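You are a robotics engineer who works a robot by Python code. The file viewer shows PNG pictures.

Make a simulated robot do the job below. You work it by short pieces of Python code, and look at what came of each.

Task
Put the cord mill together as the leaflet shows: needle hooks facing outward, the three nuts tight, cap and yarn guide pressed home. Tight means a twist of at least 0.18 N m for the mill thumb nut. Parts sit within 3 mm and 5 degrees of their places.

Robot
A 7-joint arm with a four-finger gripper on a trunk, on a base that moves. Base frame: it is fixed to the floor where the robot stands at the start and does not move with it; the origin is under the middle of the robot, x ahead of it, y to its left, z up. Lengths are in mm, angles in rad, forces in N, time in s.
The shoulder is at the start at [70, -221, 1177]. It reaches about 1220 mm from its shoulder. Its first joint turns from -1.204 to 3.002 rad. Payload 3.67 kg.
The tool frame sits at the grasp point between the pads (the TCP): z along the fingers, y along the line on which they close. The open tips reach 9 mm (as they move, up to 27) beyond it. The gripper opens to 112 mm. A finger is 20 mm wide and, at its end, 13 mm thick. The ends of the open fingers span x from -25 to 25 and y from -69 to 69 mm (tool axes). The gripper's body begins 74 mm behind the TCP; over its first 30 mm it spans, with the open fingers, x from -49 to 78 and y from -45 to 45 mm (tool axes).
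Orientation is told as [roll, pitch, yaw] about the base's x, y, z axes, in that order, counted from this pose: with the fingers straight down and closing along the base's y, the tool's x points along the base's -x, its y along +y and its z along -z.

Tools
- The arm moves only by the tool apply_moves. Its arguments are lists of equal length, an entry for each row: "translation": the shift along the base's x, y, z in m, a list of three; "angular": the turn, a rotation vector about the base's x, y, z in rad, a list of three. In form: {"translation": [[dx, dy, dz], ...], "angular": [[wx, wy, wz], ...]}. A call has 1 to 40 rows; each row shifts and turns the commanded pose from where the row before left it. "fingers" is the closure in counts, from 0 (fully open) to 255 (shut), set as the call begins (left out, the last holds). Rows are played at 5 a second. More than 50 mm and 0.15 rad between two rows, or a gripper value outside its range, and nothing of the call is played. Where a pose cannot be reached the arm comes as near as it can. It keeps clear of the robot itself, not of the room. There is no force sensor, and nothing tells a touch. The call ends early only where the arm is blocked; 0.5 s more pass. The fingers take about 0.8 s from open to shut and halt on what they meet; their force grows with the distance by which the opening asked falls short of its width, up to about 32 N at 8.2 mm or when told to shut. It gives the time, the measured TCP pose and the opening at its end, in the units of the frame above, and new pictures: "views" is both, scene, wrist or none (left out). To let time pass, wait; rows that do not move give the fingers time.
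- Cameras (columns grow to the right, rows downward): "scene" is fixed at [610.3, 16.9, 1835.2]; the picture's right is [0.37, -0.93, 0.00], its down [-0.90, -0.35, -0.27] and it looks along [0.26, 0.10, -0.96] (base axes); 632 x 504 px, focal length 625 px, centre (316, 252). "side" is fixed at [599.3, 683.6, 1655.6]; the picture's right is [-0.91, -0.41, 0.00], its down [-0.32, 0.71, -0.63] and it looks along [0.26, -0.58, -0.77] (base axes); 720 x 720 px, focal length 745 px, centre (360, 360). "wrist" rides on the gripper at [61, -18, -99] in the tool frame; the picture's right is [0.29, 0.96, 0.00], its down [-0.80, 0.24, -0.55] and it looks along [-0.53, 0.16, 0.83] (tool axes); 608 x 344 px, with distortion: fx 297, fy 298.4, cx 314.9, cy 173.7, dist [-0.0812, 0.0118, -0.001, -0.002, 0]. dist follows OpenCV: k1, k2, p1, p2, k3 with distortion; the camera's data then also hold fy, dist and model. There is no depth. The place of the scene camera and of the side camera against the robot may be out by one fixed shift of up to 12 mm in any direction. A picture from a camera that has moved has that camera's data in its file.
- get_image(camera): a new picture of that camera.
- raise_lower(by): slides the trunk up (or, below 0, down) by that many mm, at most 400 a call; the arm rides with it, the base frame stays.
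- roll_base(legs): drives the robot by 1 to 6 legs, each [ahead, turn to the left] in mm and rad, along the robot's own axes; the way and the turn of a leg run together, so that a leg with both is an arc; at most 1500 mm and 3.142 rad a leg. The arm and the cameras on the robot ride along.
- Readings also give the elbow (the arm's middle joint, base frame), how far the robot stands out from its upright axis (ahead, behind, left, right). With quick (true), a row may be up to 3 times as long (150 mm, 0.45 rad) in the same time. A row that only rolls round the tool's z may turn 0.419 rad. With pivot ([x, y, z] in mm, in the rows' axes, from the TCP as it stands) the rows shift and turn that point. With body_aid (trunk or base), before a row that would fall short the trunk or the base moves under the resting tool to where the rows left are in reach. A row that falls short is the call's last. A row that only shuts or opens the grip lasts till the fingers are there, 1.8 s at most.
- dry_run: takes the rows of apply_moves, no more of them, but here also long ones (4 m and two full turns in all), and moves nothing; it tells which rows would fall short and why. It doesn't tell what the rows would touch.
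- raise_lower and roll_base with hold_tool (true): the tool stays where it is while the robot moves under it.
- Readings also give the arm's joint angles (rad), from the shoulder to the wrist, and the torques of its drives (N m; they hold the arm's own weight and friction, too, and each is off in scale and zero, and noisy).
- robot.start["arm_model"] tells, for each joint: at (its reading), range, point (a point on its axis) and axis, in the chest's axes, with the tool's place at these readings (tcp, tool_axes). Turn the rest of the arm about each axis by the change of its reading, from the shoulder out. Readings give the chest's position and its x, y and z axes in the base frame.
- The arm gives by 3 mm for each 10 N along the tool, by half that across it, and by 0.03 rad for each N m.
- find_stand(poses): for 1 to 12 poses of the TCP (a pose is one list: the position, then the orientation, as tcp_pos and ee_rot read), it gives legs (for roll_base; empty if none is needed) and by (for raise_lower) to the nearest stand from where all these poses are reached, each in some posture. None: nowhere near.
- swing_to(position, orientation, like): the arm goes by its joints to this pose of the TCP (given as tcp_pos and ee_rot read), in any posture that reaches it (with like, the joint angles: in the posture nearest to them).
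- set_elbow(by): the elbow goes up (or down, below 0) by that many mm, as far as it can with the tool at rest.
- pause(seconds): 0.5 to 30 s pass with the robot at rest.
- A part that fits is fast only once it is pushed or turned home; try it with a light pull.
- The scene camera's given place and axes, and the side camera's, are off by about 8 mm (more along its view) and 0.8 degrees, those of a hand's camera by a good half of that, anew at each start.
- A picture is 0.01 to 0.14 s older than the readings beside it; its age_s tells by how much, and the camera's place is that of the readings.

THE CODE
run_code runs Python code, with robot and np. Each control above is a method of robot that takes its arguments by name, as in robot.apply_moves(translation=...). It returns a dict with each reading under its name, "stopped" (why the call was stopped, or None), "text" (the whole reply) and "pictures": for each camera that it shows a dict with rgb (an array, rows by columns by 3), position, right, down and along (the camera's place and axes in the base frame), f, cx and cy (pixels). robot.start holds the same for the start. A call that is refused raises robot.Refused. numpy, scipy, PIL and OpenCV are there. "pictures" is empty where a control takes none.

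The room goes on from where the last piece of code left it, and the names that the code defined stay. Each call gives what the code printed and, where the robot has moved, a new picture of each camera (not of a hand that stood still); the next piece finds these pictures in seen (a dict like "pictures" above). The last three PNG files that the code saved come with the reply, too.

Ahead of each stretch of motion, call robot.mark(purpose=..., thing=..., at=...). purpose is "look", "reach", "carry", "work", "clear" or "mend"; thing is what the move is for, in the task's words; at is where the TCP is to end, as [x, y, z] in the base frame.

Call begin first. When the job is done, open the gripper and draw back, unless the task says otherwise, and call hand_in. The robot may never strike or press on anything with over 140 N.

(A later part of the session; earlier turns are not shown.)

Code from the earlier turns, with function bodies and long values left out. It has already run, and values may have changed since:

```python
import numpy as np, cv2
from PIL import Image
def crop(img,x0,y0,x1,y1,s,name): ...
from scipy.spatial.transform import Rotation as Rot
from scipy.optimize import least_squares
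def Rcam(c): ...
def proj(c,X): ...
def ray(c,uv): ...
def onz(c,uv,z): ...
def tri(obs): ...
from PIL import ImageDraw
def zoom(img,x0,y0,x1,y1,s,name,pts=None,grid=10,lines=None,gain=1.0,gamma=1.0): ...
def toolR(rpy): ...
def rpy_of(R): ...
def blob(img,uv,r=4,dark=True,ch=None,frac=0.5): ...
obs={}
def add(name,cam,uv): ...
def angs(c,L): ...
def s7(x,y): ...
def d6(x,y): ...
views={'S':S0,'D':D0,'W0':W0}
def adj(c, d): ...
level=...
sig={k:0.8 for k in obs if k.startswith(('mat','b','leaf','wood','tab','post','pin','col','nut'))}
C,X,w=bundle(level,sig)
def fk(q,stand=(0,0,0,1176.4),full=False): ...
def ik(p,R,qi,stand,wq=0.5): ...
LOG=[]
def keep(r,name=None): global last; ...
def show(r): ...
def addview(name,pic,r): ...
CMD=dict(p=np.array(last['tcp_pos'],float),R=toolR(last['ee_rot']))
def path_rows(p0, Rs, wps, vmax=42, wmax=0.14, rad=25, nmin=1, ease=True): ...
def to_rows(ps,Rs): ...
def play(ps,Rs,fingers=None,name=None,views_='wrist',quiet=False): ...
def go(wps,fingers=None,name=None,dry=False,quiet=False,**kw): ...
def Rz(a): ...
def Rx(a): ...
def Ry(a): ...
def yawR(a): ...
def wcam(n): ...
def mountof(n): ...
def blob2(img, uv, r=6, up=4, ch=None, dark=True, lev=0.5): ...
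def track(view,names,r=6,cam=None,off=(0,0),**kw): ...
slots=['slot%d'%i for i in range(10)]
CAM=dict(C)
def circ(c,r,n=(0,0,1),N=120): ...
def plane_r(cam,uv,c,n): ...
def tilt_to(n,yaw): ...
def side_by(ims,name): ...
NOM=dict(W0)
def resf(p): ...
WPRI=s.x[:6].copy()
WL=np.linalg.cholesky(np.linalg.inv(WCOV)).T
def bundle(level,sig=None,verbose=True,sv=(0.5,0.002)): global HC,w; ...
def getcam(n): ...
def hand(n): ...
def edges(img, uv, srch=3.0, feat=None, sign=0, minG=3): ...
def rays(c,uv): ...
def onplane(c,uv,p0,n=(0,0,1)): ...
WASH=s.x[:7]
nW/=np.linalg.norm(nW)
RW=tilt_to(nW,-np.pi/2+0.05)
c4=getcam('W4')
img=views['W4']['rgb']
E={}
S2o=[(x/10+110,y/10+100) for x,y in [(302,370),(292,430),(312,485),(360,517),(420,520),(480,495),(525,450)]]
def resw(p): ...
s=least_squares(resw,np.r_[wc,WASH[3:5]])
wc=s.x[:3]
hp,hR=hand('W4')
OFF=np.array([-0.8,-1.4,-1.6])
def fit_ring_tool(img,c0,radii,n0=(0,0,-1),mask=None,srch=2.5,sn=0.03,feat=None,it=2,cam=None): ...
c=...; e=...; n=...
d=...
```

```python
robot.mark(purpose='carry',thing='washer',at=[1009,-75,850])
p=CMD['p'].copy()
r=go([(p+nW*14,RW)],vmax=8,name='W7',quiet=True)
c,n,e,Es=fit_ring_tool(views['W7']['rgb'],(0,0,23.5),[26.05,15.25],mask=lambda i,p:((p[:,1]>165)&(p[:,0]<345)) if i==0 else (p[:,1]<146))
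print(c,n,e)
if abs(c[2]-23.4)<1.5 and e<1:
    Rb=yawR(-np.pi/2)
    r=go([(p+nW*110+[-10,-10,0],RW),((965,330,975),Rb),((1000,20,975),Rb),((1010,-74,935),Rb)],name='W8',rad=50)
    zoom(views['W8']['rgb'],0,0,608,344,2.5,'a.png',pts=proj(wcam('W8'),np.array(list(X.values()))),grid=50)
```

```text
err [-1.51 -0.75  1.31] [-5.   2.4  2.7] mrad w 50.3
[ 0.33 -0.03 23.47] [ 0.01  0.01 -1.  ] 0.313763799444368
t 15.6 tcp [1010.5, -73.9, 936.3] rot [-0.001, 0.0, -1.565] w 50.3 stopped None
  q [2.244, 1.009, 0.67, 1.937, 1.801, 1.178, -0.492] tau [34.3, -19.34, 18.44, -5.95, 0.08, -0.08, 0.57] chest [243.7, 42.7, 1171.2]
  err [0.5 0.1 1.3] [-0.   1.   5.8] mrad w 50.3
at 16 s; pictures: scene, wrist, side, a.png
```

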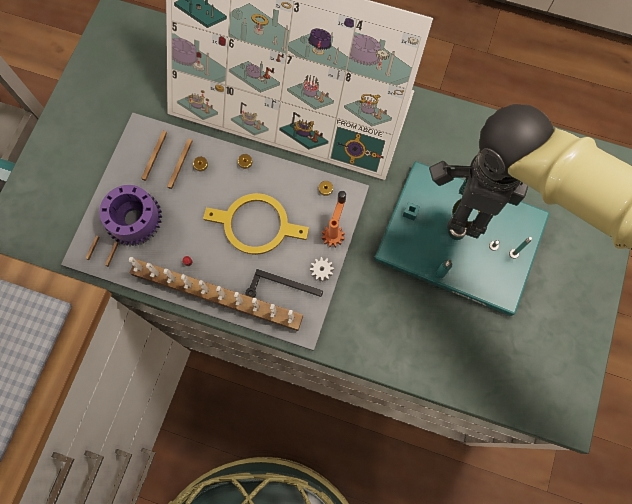

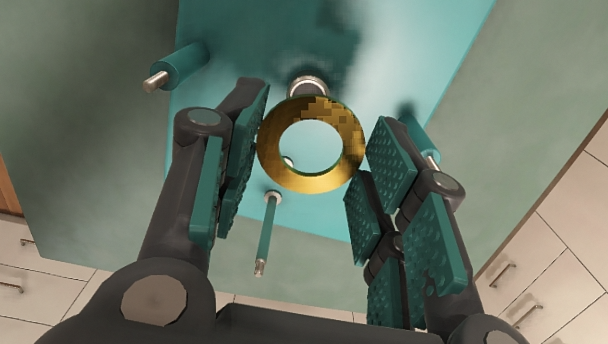

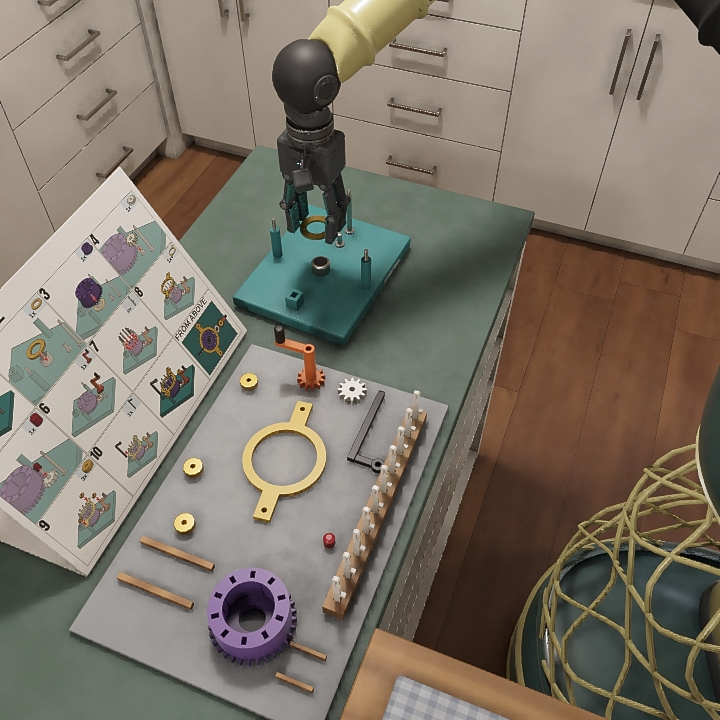

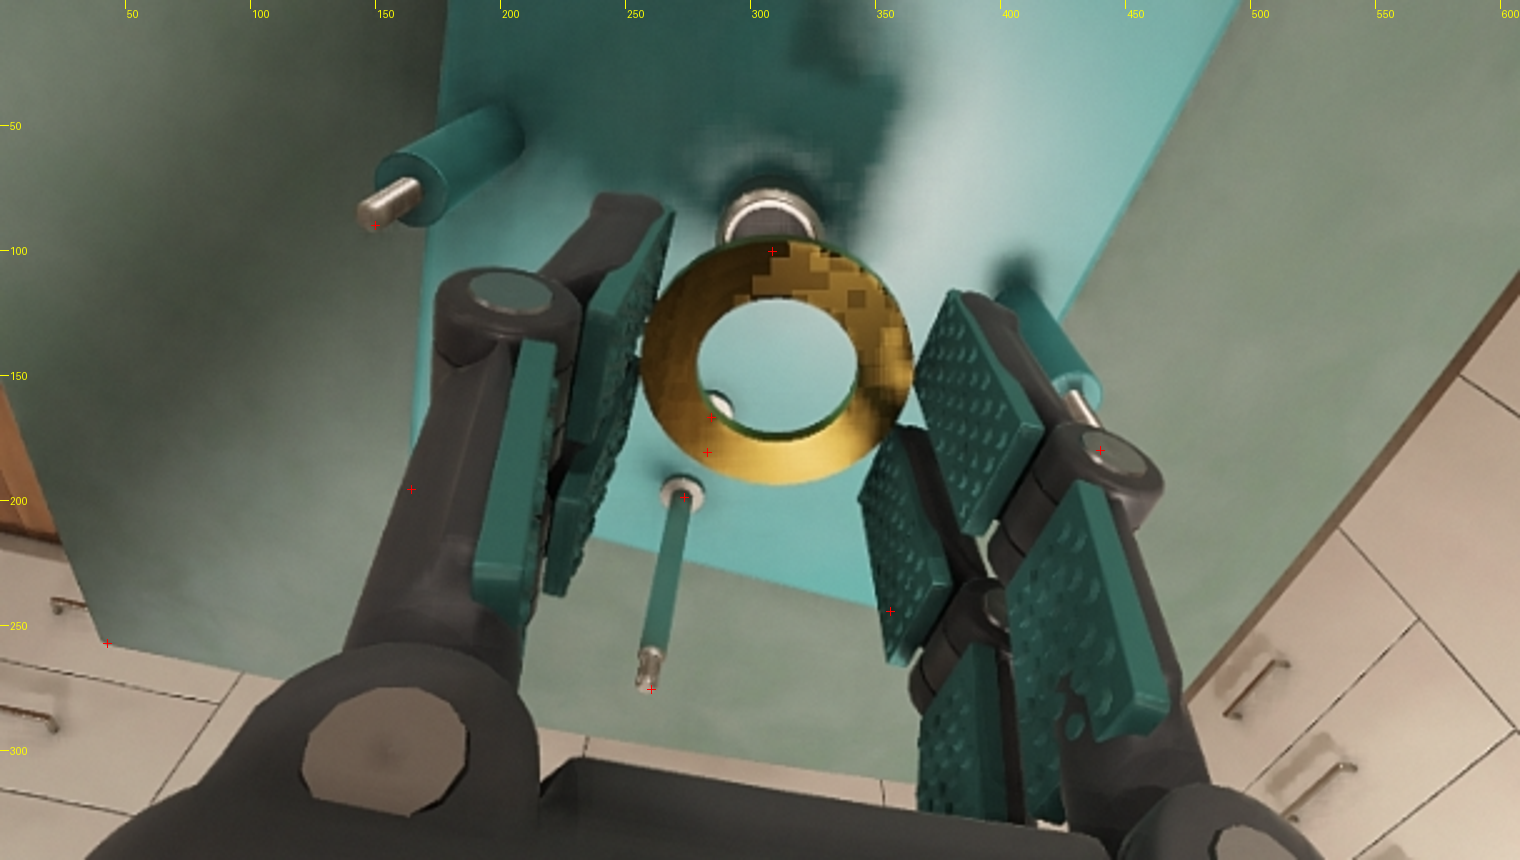

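```python
img=views['W8']['rgb']
side_by([zoom(img,135,35,215,100,9,None,grid=5),zoom(img,275,60,345,125,9,None,grid=5)],'a.png')
side_by([zoom(img,245,180,295,285,9,None,grid=5),zoom(img,395,105,455,180,9,None,grid=5)],'b.png')
zoom(seen['side']['rgb'],255,175,385,315,8,'c.png')
```

```text
at 16 s; pictures: a.png, b.png, c.png
```

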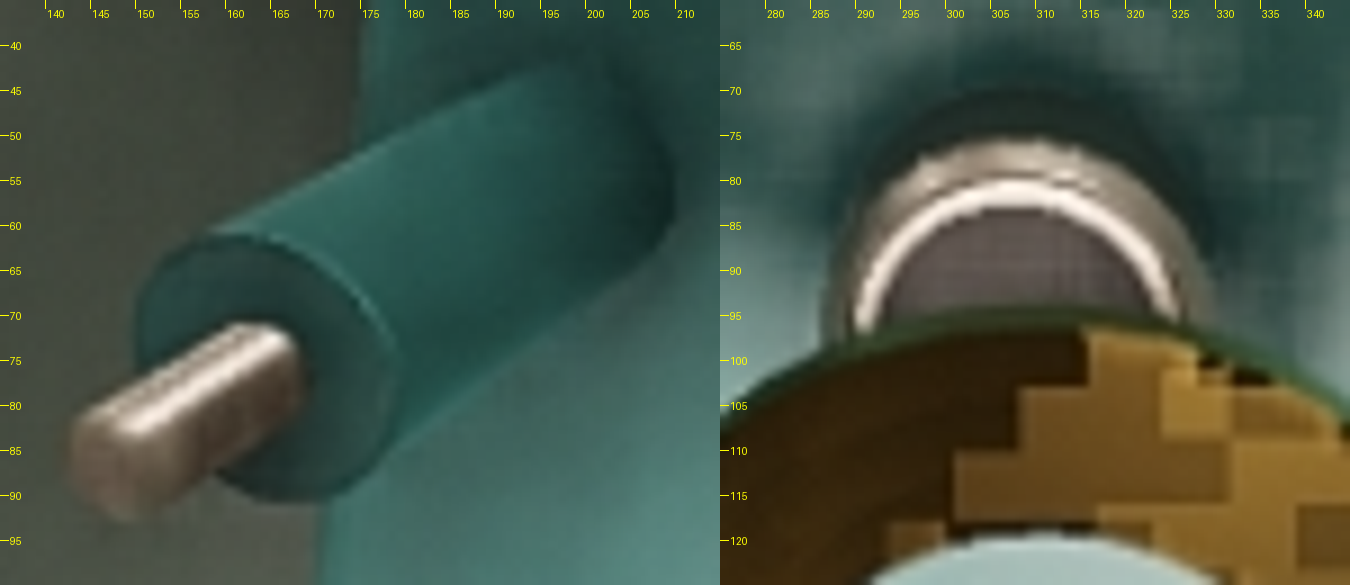

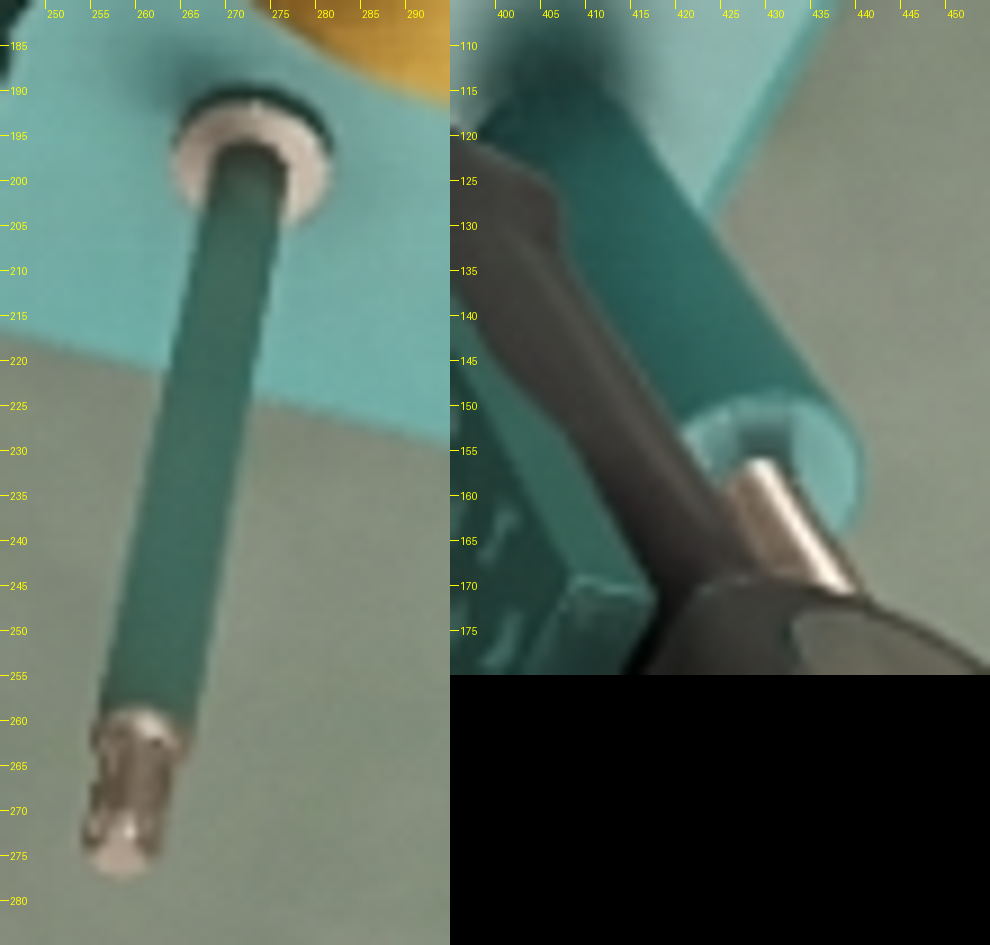

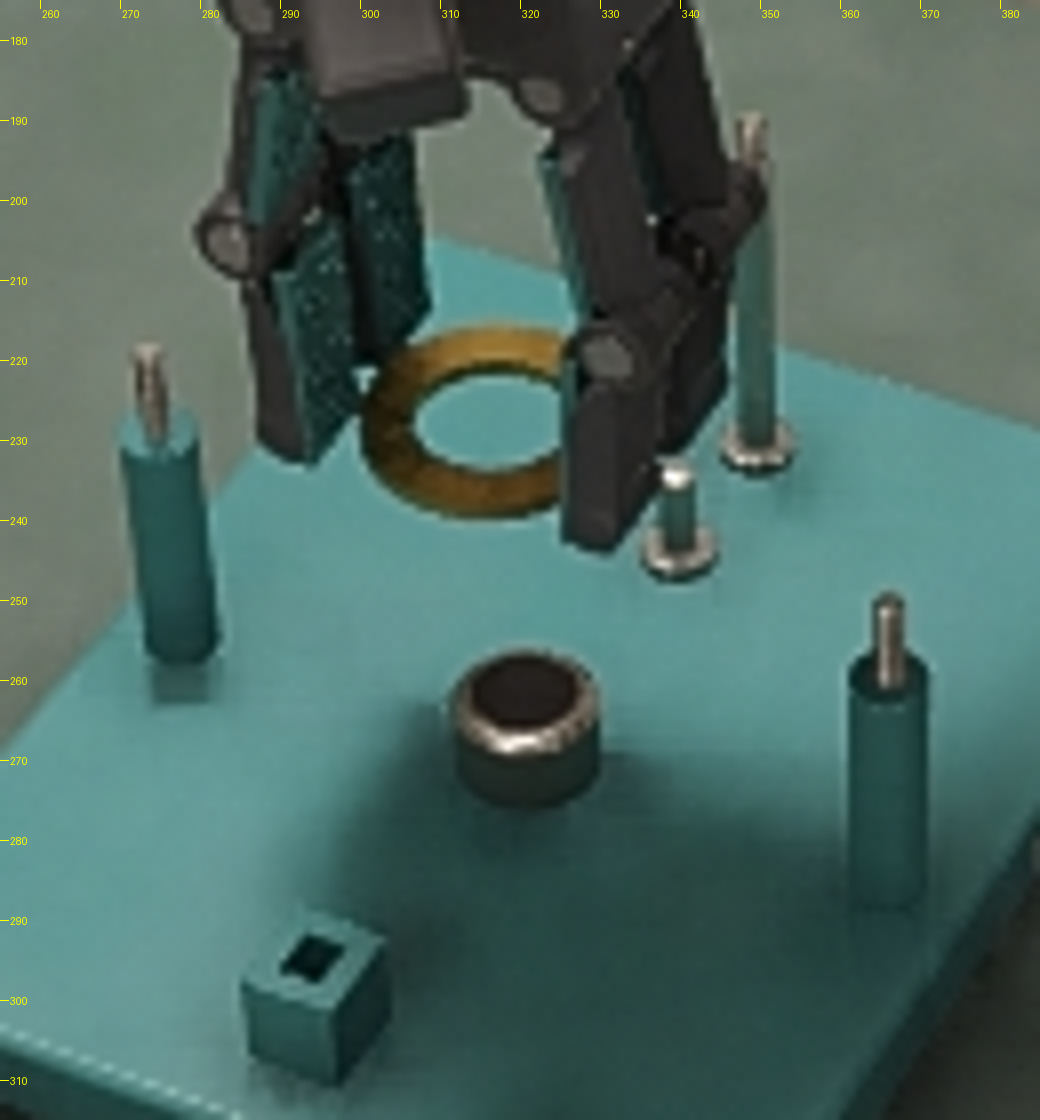

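```python
add('postNs','S',(447.1,264.3));add('postNs','D',(366.1,259.8));add('postFs','S',(480.1,179));add('postFs','D',(274.8,229.2))
for k,uv in dict(postNs=(164.7,75.7),postN=(147.6,87.3),colL=(272.8,198.4),pinL=(258.2,274.6),postFs=(430.3,157.3),boss=(307.9,98.3)).items(): add(k,'W8',uv)
for k in ('postNs','postFs','postN','postF','colL','colS','pinL','pinS','boss'): sig[k]=0.5
level.append((['postNs','postFs'],0.1))
bundle(level,sig)
for k in ('postNs','postFs','postN','postF','colL','colS','pinL','pinS','boss','sock','bFL','bNR','matA'): print(k,X[k].round(1))
hp,hR=hand('W8'); print(hp-CMD['p'],Rot.from_matrix(hR@CMD['R'].T).as_rotvec()*1000)
```

```text
cost 38.24380130541646 403 W [ 1.87 -4.06 -2.09] [-5.69 -0.36 -1.93] sd [0.37 0.46 0.63] [1.43 1.38 1.01] [  65.68  -17.76 -100.37]
W0 [ 0.16  0.01 -0.07] [ 0.72 -1.44 -0.17] rms 0.27 17
W1 [-0.1  -0.27  0.15] [-1.78 -0.92  1.42] rms 0.33 13
W2 [0.27 0.08 0.31] [ 0.25 -0.24 -1.29] rms 0.07 14
W3 [-0.27  0.3   0.18] [1.13 1.02 0.25] rms 0.12 11
W4 [-0.06  0.17 -0.65] [0.7  1.12 0.6 ] rms 0.07 8
W5 [-0.24 -0.14 -0.01] [-0.48  0.81 -0.32] rms 0.23 3
W6 [ 0.27 -0.1   0.08] [-0.38 -0.95  0.14] rms 0.38 1
W8 [0.07 0.19 0.16] [ 0.49  0.   -0.79] rms 0.16 6
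postNs [927.6 -71.7 878.6]
postFs [1087.4  -75.8  878.6]
postN [927.7 -71.9 898.3]
postF [1087.8  -77.5  898.3]
colL [1003.9 -176.3  827.2]
colS [1005.  -140.3  827.1]
pinL [1003.7 -176.1  909.8]
pinS [1005.4 -140.5  846.7]
boss [1007.2  -74.5  842. ]
sock [1010.9   10.   844.4]
bFL [1106.3   33.7  822.3]
bNR [ 906.2 -206.2  822.6]
matA [1020.6  552.9  805.6]
[ 0.13 -0.57  0.88] [-1.49  0.52  4.97]
at 16 s; pictures: none, as the robot has not moved
```

```python
OFF=np.array([0.1,-0.5,0.9]); B=np.array([1007.4,-74.2])
cw=np.array([0.33,-0.03,23.45])
tgt=np.r_[B,842+5+3]-Rb@cw
r=go([(tgt-OFF,Rb)],name='W9',vmax=25)
img=views['W9']['rgb']; c9=wcam('W9')
zoom(img,245,80,375,205,8,'a.png',grid=5,lines=[proj(c9,circ(np.r_[B,842],11)),proj(c9,circ(np.r_[B,839],15))])
print(hand('W9')[0]-CMD['p'])
```

```text
t 16.9 tcp [1006.2, -75.6, 873.2] rot [-0.001, 0.0, -1.565] w 50.3 stopped None
  q [2.161, 0.993, 0.642, 1.934, 1.738, 1.082, -0.464] tau [35.25, -16.89, 17.7, -5.09, 0.29, -0.21, 0.5] chest [243.4, 43.7, 1172.3]
  err [-1.13 -1.57  0.65] [-0.   1.   5.8] mrad w 50.3
[ 0.5  -1.27 -0.12]
at 17 s; pictures: scene, wrist, side, a.png
```

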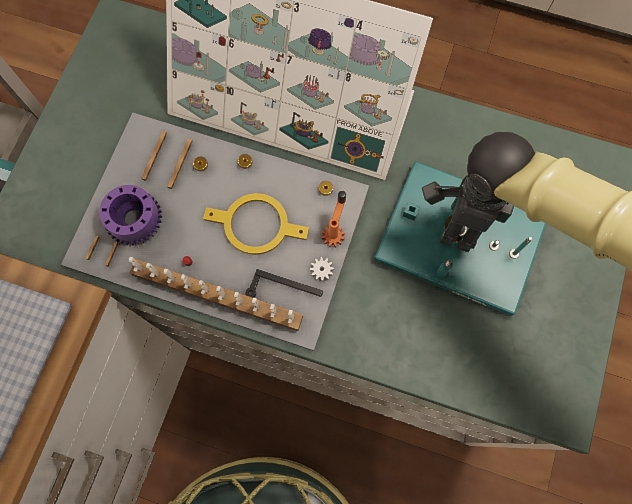

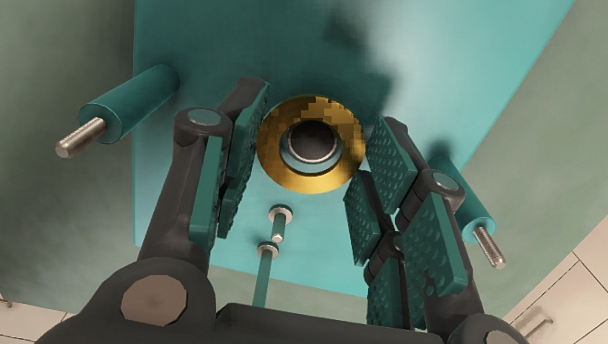

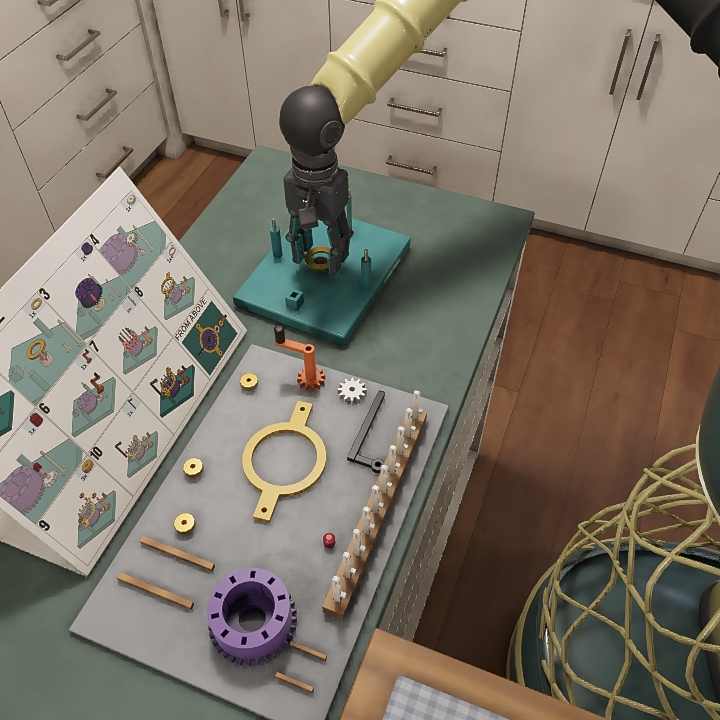

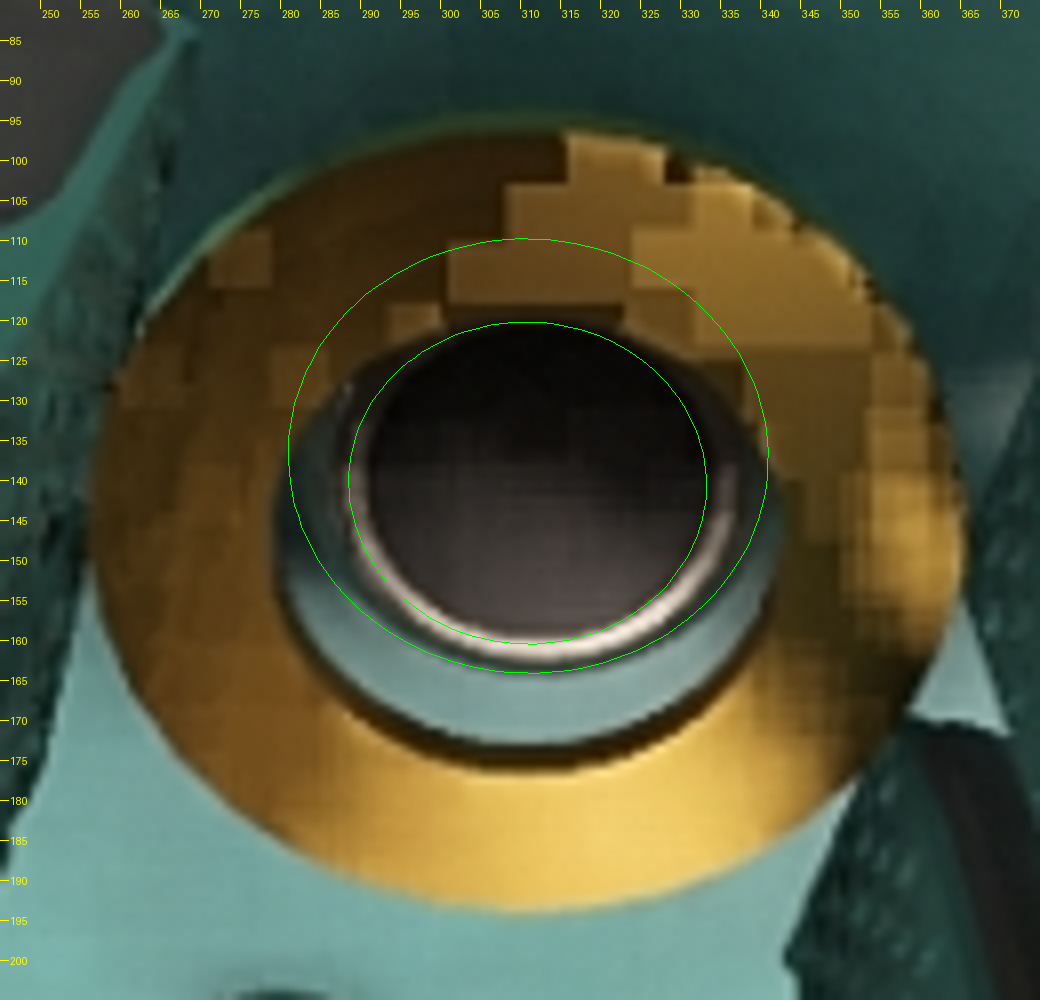

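```python
ks=['postNs','postFs','postN','postF','colL','colS','pinS']
pp=proj(c9,np.array([X[k] for k in ks]))
side_by([zoom(img,48,90,133,170,9,None,grid=5,pts=pp),zoom(img,250,195,305,275,9,None,grid=5,pts=pp)],'a.png')
zoom(img,445,200,520,280,10,'b.png',grid=5,pts=pp)
```

```text
at 17 s; pictures: a.png, b.png
```

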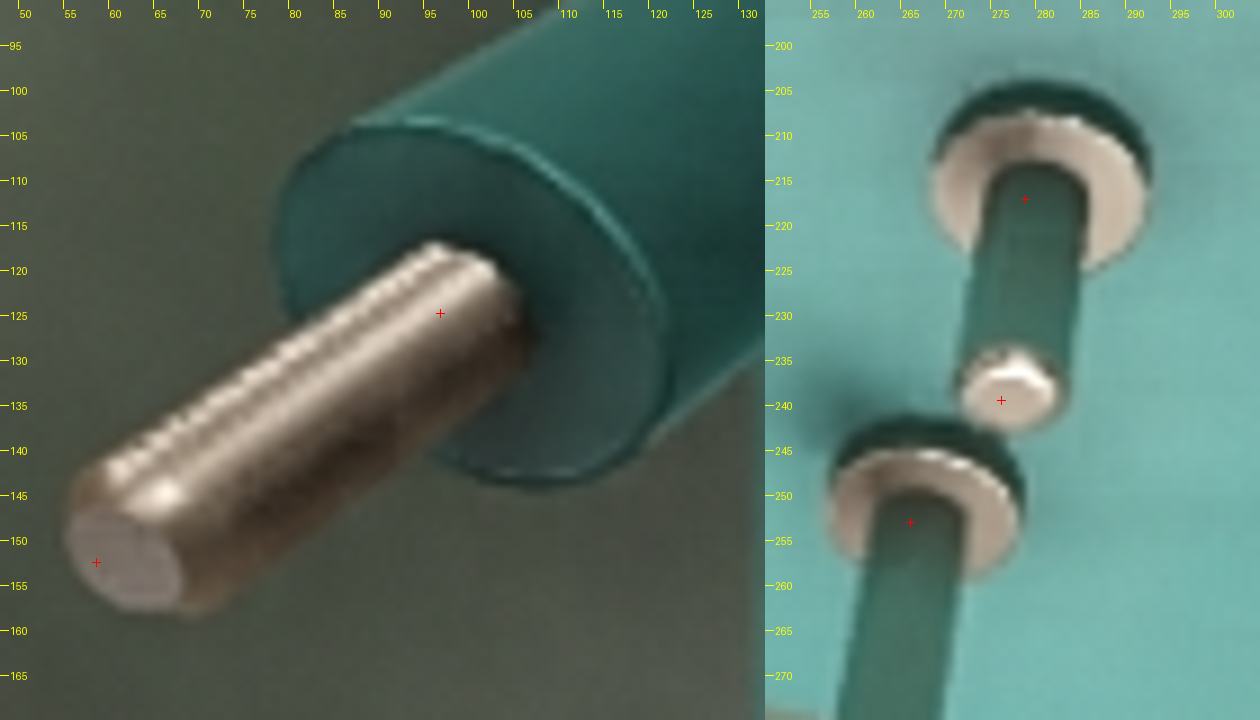

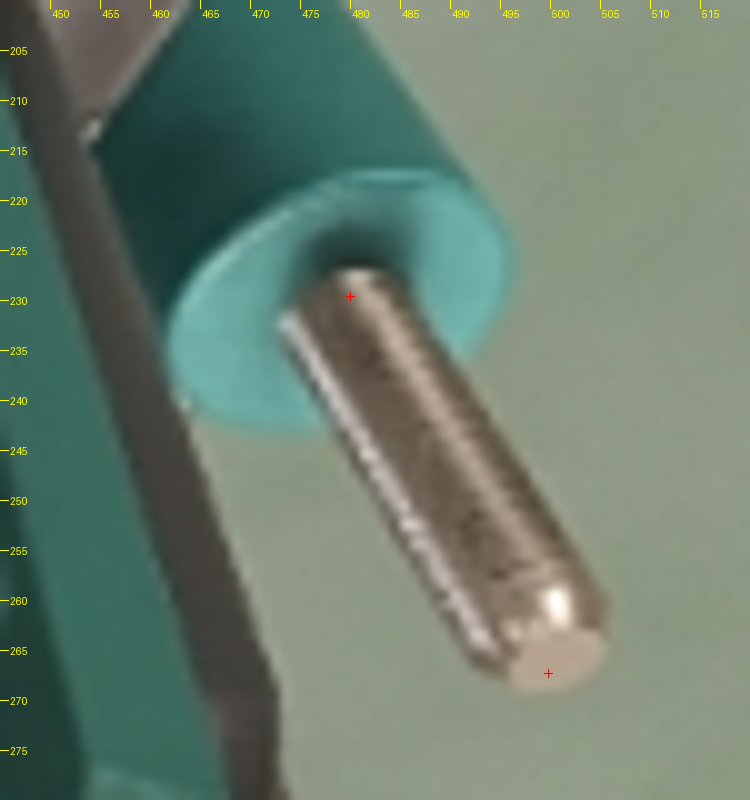

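```python
for k,uv in dict(postN=(61.9,152.3),postNs=(100.3,123.5),colS=(280.5,216.6),pinS=(277.0,239.2),colL=(267.8,252.4),postF=(500.6,265.9),postFs=(478.9,230.3),boss=(312,139.3)).items(): add(k,'W9',uv)
def extra(G):
    r=[]
    for a,b in(('postN','postNs'),('postF','postFs'),('pinS','colS'),('pinL','colL')): r+=list((G(a)-G(b))[:2]/0.05)
    r+=list(((G('postN')+G('postF'))/2-G('boss'))[:2]/0.05); u=(G('postF')-G('postN'))[:2]; L=np.linalg.norm(u); u=u/L
    for k in('pinS','pinL','sock'): r.append((G(k)-G('boss'))[:2]@u/0.05)
    r.append((L-np.linalg.norm(G('ringA')-G('ringB')))/0.05); r.append((G('postN')-G('postF'))[2]/0.05); r.append((G('colS')-G('colL'))[2]/0.05)
    return np.array(r)
src_extra=True
def bundle(level,sig=None,verbose=True,sv=(0.5,0.0015)):
    global w,HC
    names=[k for k in obs if len(obs[k])>=2]
    X0=np.array([X[k] if k in X else tri([(getcam(c),uv) for c,uv in obs[k].items()])[0] for k in names])
    idx={k:i for i,k in enumerate(names)}
    per={n:([idx[k] for k in names if n in obs[k]],np.array([obs[k][n] for k in names if n in obs[k]]),np.array([(sig or {}).get(k,0.25) for k in names if n in obs[k]])) for n in views}
    per={n:v for n,v in per.items() if len(v[0])}
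    wn=[n for n in per if n not in('S','D')]; nw=len(wn)
    def unpack(p): return p[:6],p[6:12],p[12:18],p[18:21],p[21:21+6*nw].reshape(-1,6),p[21+6*nw:].reshape(-1,3)
    def cams(p):
        a,b,w,sh,dv,X=unpack(p); C={}
        for n,d in(('S',a),('D',b)): C[n]=adj(views[n],d); C[n]['position']=C[n]['position']+sh
        for n,d in zip(wn,dv): C[n]=adj(views[n],w+d)
        return C
    def res(p):
        a,b,w,sh,dv,X=unpack(p); C=cams(p); r=[a/np.array([4,4,7,.008,.008,.008]),b/np.array([4,4,7,.008,.008,.008]),WL@(w-WPRI),sh/5,(dv/np.array([sv[0]]*3+[sv[1]]*3)).ravel()]
        for n,(ii,uv,s) in per.items():
            e=((proj(C[n],X[ii])-uv)/s[:,None]).ravel(); r.append(np.sign(e)*np.sqrt(8*(np.sqrt(1+e*e/4)-1)))
        for g,s in level:
            z=X[[idx[k] for k in g if k in idx],2]; r.append((z-z.mean())/s)
        r.append(extra(lambda k:X[idx[k]]))
        return np.concatenate(r)
    sol=least_squares(res,np.r_[np.zeros(12),w,np.zeros(3),np.zeros(6*nw),X0.ravel()],x_scale='jac',max_nfev=15)
    a,b,w,sh,dv,XX=unpack(sol.x); CAM.update(cams(sol.x)); X.update(dict(zip(names,XX))); HC=adj(NOM,w)
    sd=np.sqrt(np.diag(np.linalg.inv(sol.jac.T@sol.jac)))
    if verbose:
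        print('cost',sol.cost,len(sol.fun),'W',w[:3],w[3:]*1000,'sd',sd[12:15],sd[15:18]*1000,HC['position'])
        for n,d in zip(wn,dv):
            ii,uv,s=per[n]; print(n,d[:3],d[3:]*1000,'rms',np.sqrt(((proj(CAM[n],XX[ii])-uv)**2).mean()).round(2),len(ii))
bundle(level,sig)
for k in ('postNs','postFs','postN','postF','colL','colS','pinL','pinS','boss','sock','bFL','matA'): print(k,X[k].round(2))
print([np.linalg.norm((X[k]-X['boss'])[:2]).round(2) for k in('postN','pinS','pinL','sock')])
hp,hR=hand('W9'); print(hp-CMD['p'],Rot.from_matrix(hR@CMD['R'].T).as_rotvec()*1000)
c,n,e,Es=fit_ring_tool(img,(0,0,23.5),[26.05,15.25],mask=lambda i,p:((p[:,1]>165)&(p[:,0]<345)) if i==0 else (p[:,1]<146),srch=1.5); print(c,n,e)
print('washer',hp+hR@cw)
```

```text
cost 51.700688870399716 441 W [ 1.87 -4.05 -2.08] [-5.64 -0.55 -2.16] sd [0.34 0.45 0.63] [1.25 1.15 0.9 ] [  65.66  -17.75 -100.36]
W0 [ 0.22  0.04 -0.07] [ 0.56 -1.19 -0.13] rms 0.27 17
W1 [-0.11 -0.36  0.2 ] [-1.48 -0.71  1.19] rms 0.34 13
W2 [0.28 0.07 0.35] [ 0.15 -0.06 -1.04] rms 0.07 14
W3 [-0.3   0.35  0.15] [0.75 0.77 0.18] rms 0.13 11
W4 [-0.09  0.19 -0.68] [0.49 0.81 0.48] rms 0.07 8
W5 [-0.28 -0.19 -0.03] [-0.33  0.53 -0.23] rms 0.24 3
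W6 [ 0.3  -0.12  0.1 ] [-0.26 -0.61  0.09] rms 0.44 1
W8 [0.35 0.19 0.38] [ 0.1  -0.53 -0.97] rms 0.75 6
W9 [-0.22  0.11 -0.21] [0.46 0.56 0.08] rms 0.31 8
postNs [927.95 -71.83 877.73]
postFs [1087.97  -77.22  877.73]
postN [927.97 -71.84 898.03]
postF [1087.96  -77.24  898.04]
colL [1004.49 -176.78  826.23]
colS [1005.71 -140.73  826.23]
pinL [1004.49 -176.78  908.92]
pinS [1005.71 -140.73  846.43]
boss [1007.95  -74.54  840.15]
sock [1010.81   10.09  844.47]
bFL [1106.66   33.59  821.81]
matA [1020.78  552.93  805.45]
[np.float64(80.03), np.float64(66.22), np.float64(102.3), np.float64(84.68)]
[ 0.24 -1.38  0.15] [-1.45  3.03  3.98]
[ 0.41 -0.02 23.13] [-0.  0. -1.] 0.4544378831734375
washer [1007.46  -75.11  849.25]
at 17 s; pictures: none, as the robot has not moved
```

```python
p=CMD['p']+[0.5,0.55,0]
r=go([(p+[0,0,-3],Rb),(p+[0,0,-22.3],Rb)],name='W10',vmax=6)
img=views['W10']['rgb']; c10=wcam('W10')
zoom(img,215,60,415,230,6,'a.png',grid=10)
c,n,e,Es=fit_ring_tool(img,(0,0,23.5),[26.05],mask=lambda i,p:((p[:,1]>165)&(p[:,0]<345))|(p[:,1]<115),srch=1.5); print(c,n,e)
print(hand('W10')[0]-CMD['p'],hand('W10')[0])
```

```text
t 18.3 tcp [1008.2, -75.4, 850.6] rot [-0.001, 0.002, -1.565] w 50.3 stopped None
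  q [2.126, 0.983, 0.634, 1.925, 1.719, 1.047, -0.457] tau [34.6, -15.16, 16.9, -5.6, 0.11, 0.01, 0.49] chest [243.3, 43.9, 1172.3]
  err [ 0.37 -1.92  0.35] [2.  1.  5.8] mrad w 50.3
[ 0.76  0.26 22.95] [ 0.01  0.03 -1.  ] 0.4932764390394327
[-0.19 -2.24  0.55] [1007.64  -75.72  850.8 ]
at 18 s; pictures: scene, wrist, side, a.png
```

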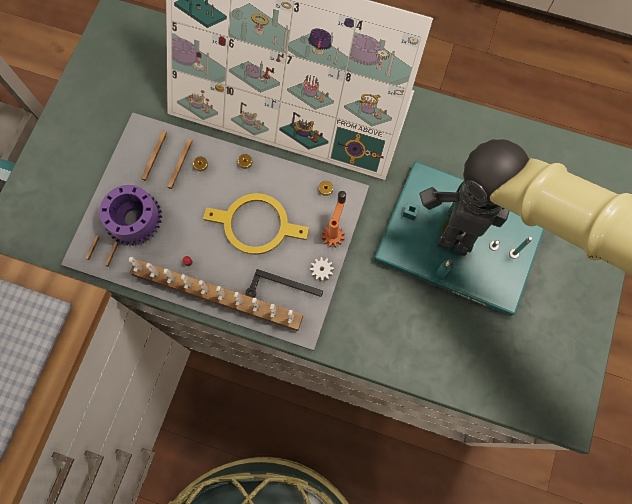

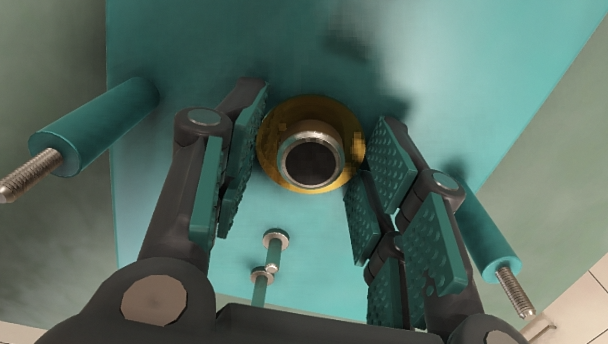

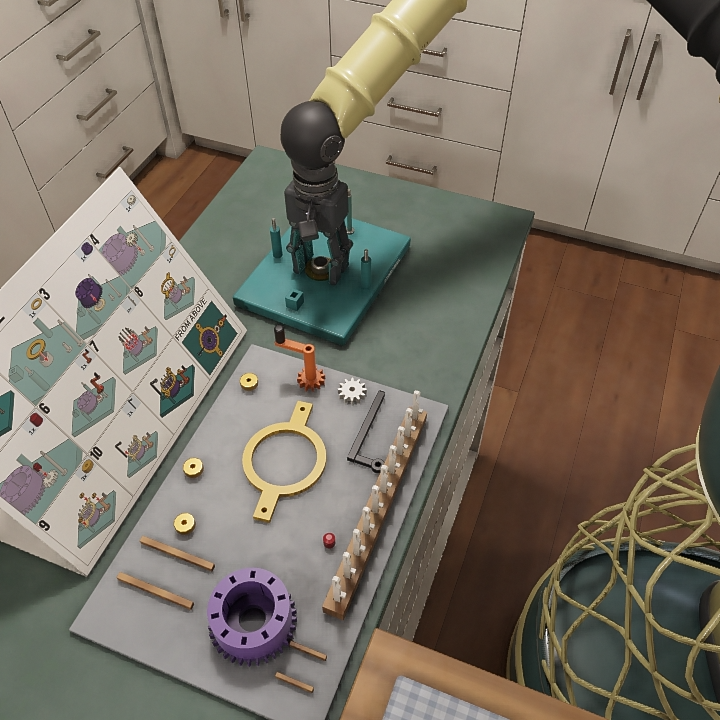

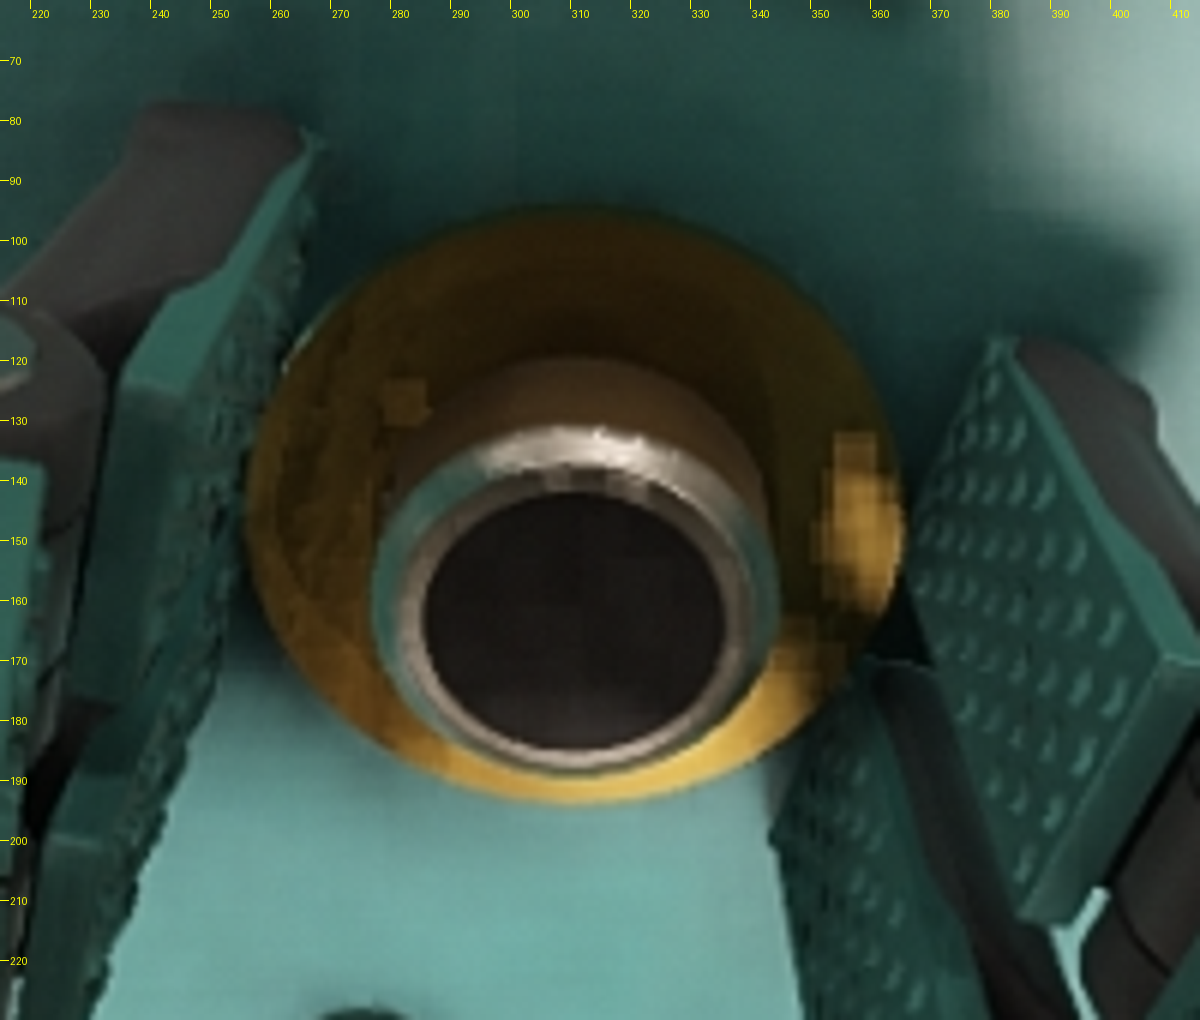

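```python
robot.mark(purpose='clear',thing='washer',at=[1008,-74,935])
r=go([(CMD['p'],Rb)],fingers=118,nmin=1,quiet=True)
r=go([(CMD['p']+[0,0,70],Rb)],name='W11',quiet=True)
robot.mark(purpose='reach',thing='cylinder',at=[834,458,850])
r=go([((1008,-60,955),Rb),((1010,120,955),yawR(-0.3))],fingers=0,name='W12',rad=30)
zoom(views['W11']['rgb'],215,30,415,200,5,'a.png',grid=10)
zoom(views['W12']['rgb'],160,60,460,320,4,'b.png',grid=20)
```

```text
err [ 0.47 -1.52  0.85] [2.  1.  5.8] mrad w 60.2
  err [-0.93 -1.42  2.35] [2.  1.  5.8] mrad w 60.2
t 22.6 tcp [1009.0, 119.7, 957.6] rot [-0.003, 0.001, -0.298] w 112.1 stopped None
  q [2.056, 0.702, 0.909, 1.812, 1.873, 1.18, -1.557] tau [43.18, -9.04, 17.63, -6.69, 0.1, -0.29, 0.6] chest [241.7, 43.2, 1176.9]
  err [-1.  -0.3  2.6] [-2.6  1.8  2. ] mrad w 112.1
at 23 s; pictures: scene, wrist, side, a.png, b.png
```

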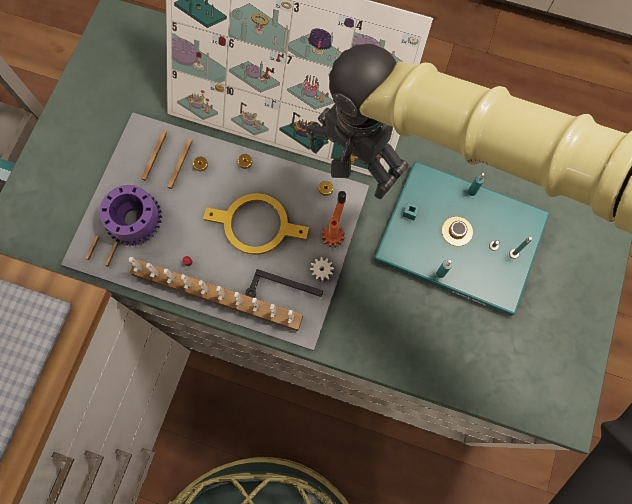

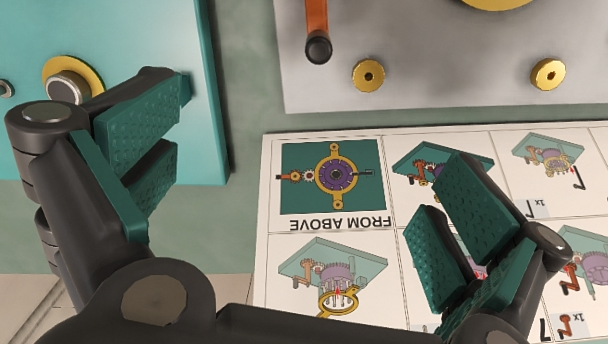

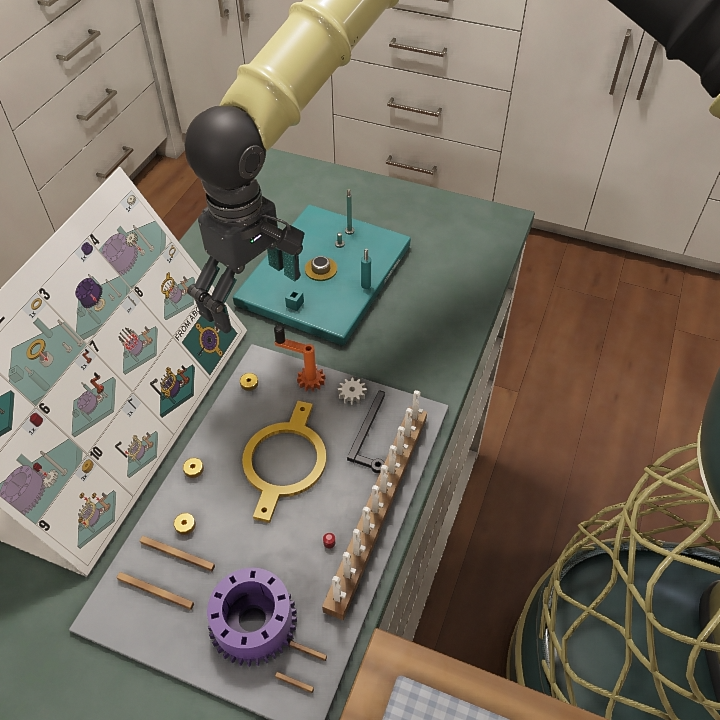

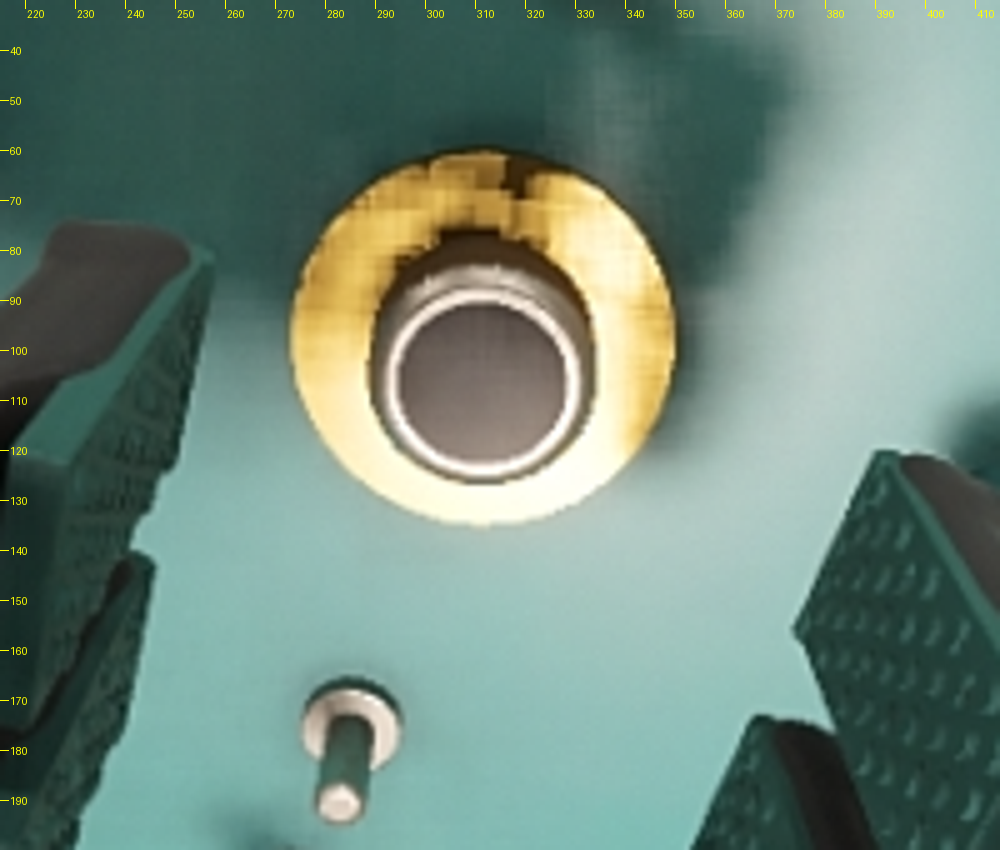

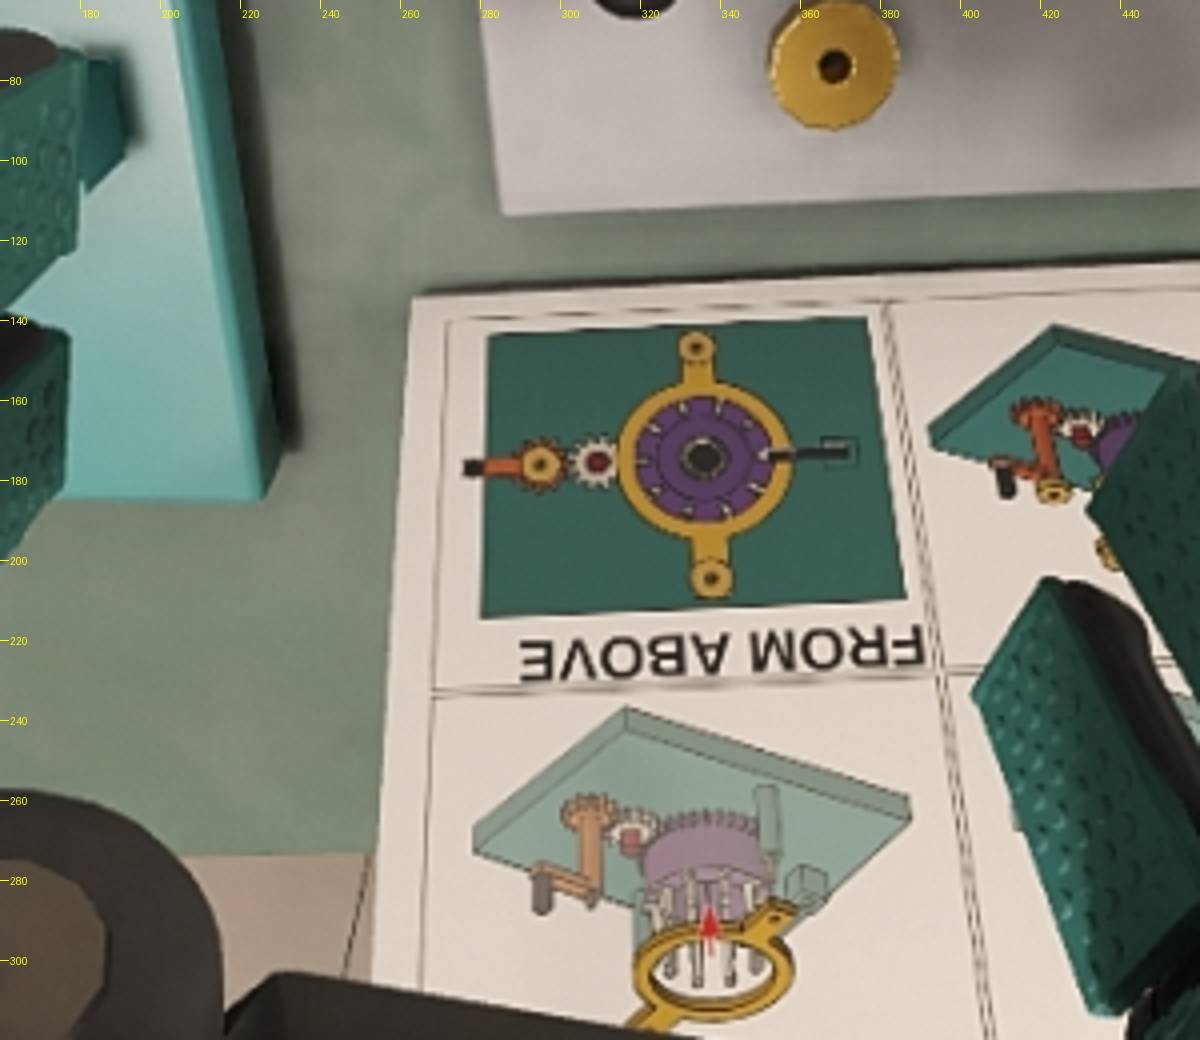

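```python
track('W12',['nut3'],9); track('W12',['nut2'],10); add('matB','W12',(160+502/4,60+215/4))
track('W11',['boss'],26)
add('colS','W11',(215+351/5,30+731/5)); add('pinS','W11',(215+339/5,30+803/5)); add('boss','W10',(215+575/6,60+620/6))
bundle(level,sig)
def ortho(view,cx,cy,z,half,res=0.1,img=None,cam=None,ang=0):
    cam=cam or getcam(view); img=views[view]['rgb'] if img is None else img
    n=int(2*half/res); t=(np.arange(n)+.5)*res-half
    # picture: up = +x, left = +y (seen from the robot)
    A,Bb=np.meshgrid(-t,-t,indexing='ij'); ca,sa=np.cos(ang),np.sin(ang)
    uv=proj(cam,np.c_[(cx+ca*A-sa*Bb).ravel(),(cy+sa*A+ca*Bb).ravel(),np.full(n*n,z)]).astype(np.float32)-.5
    return cv2.remap(img,uv[:,0].reshape(n,n),uv[:,1].reshape(n,n),cv2.INTER_CUBIC)
def orthoim(view,cx,cy,z,half,res=0.1,rings=(),spokes=None,gamma=1,**kw):
    o=ortho(view,cx,cy,z,half,res,**kw); o=(255*(o/255.)**gamma).astype(np.uint8); im=Image.fromarray(o); d=ImageDraw.Draw(im); c=half/res
    d.line([(c-6,c),(c+6,c)],fill=(255,0,0)); d.line([(c,c-6),(c,c+6)],fill=(255,0,0))
    for rr in rings: d.ellipse([c-rr/res,c-rr/res,c+rr/res,c+rr/res],outline=(0,255,0))
    if spokes:
        for a in spokes[0]:
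            a=np.radians(a); d.line([(c-np.sin(a)*spokes[1]/res,c-np.cos(a)*spokes[1]/res),(c-np.sin(a)*spokes[2]/res,c-np.cos(a)*spokes[2]/res)],fill=(255,0,0))
    return im
cy=np.mean([X[k] for k in slots],0); sa=np.array([np.degrees(np.arctan2(*(X[k]-cy)[[1,0]]))-36*i for i,k in enumerate(slots)]); sa=((sa+18)%36-18).mean()
print(cy,sa,np.mean([np.linalg.norm(X[k]-cy) for k in slots]),X['matA'],X['matB'],X['idler'],X['crank'],X['ringA'],X['nut3'])
side_by([orthoim('W3',cy[0],cy[1],813.5,60,0.17,rings=(45,51),spokes=(sa+11.25*np.arange(32),51,58),gamma=.7),orthoim('W2',cy[0],cy[1],813.5,60,0.17,rings=(45,51),spokes=(sa+11.25*np.arange(32),51,58),gamma=.7)],'a.png')
side_by([orthoim('D',*X['crank'][:2],813.5,30,0.1,rings=(21,)),orthoim('S',*X['crank'][:2],813.5,30,0.1,rings=(21,))],'b.png')
side_by([orthoim('W2',*cy,50,0.14,rings=(29,45)),orthoim('W3',*cy,50,0.14,rings=(29,45))],'c.png')
```

```text
W12 {'nut3': array([0.2, 0.8])}
W12 {'nut2': array([0.9, 0.7])}
W11 {'boss': array([-1.3, -1.4])}
cost 55.37786085270456 473 W [ 1.98 -4.1  -2.13] [-5.51 -0.31 -2.19] sd [0.33 0.44 0.62] [1.22 1.11 0.86] [  65.77  -17.67 -100.37]
W0 [ 0.24  0.04 -0.05] [ 0.59 -1.33 -0.1 ] rms 0.27 17
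W1 [-0.08 -0.33  0.2 ] [-1.39 -0.81  1.21] rms 0.34 13
W2 [0.32 0.1  0.34] [ 0.22 -0.07 -1.15] rms 0.07 14
W3 [-0.32  0.37  0.13] [0.78 0.78 0.16] rms 0.13 11
W4 [-0.11  0.22 -0.7 ] [0.49 0.8  0.45] rms 0.07 8
W5 [-0.29 -0.17 -0.04] [-0.29  0.56 -0.22] rms 0.24 3
W6 [ 0.29 -0.09  0.09] [-0.21 -0.58  0.09] rms 0.42 1
W8 [0.22 0.2  0.3 ] [ 0.1 -0.3 -0.9] rms 0.75 6
W9 [-0.38  0.13 -0.29] [0.61 0.8  0.13] rms 0.3 8
W10 [ 0.21 -0.34 -0.01] [-0.4  -0.24 -0.01] rms 0.12 1
W11 [0.33 0.36 0.15] [ 0.51 -0.49 -0.26] rms 0.33 3
W12 [-0.08 -0.29  0.01] [-0.63  0.28  0.15] rms 0.22 3
[833.76 459.39 851.55] 4.12990743684159 37.01837302595037 [1020.83  552.99  805.48] [1041.02   95.08  805.52] [864.98 117.74 816.6 ] [928.28 121.23 878.53] [887.79 333.4  814.44] [1005.27  164.32  818.7 ]
at 23 s; pictures: a.png, b.png, c.png
```

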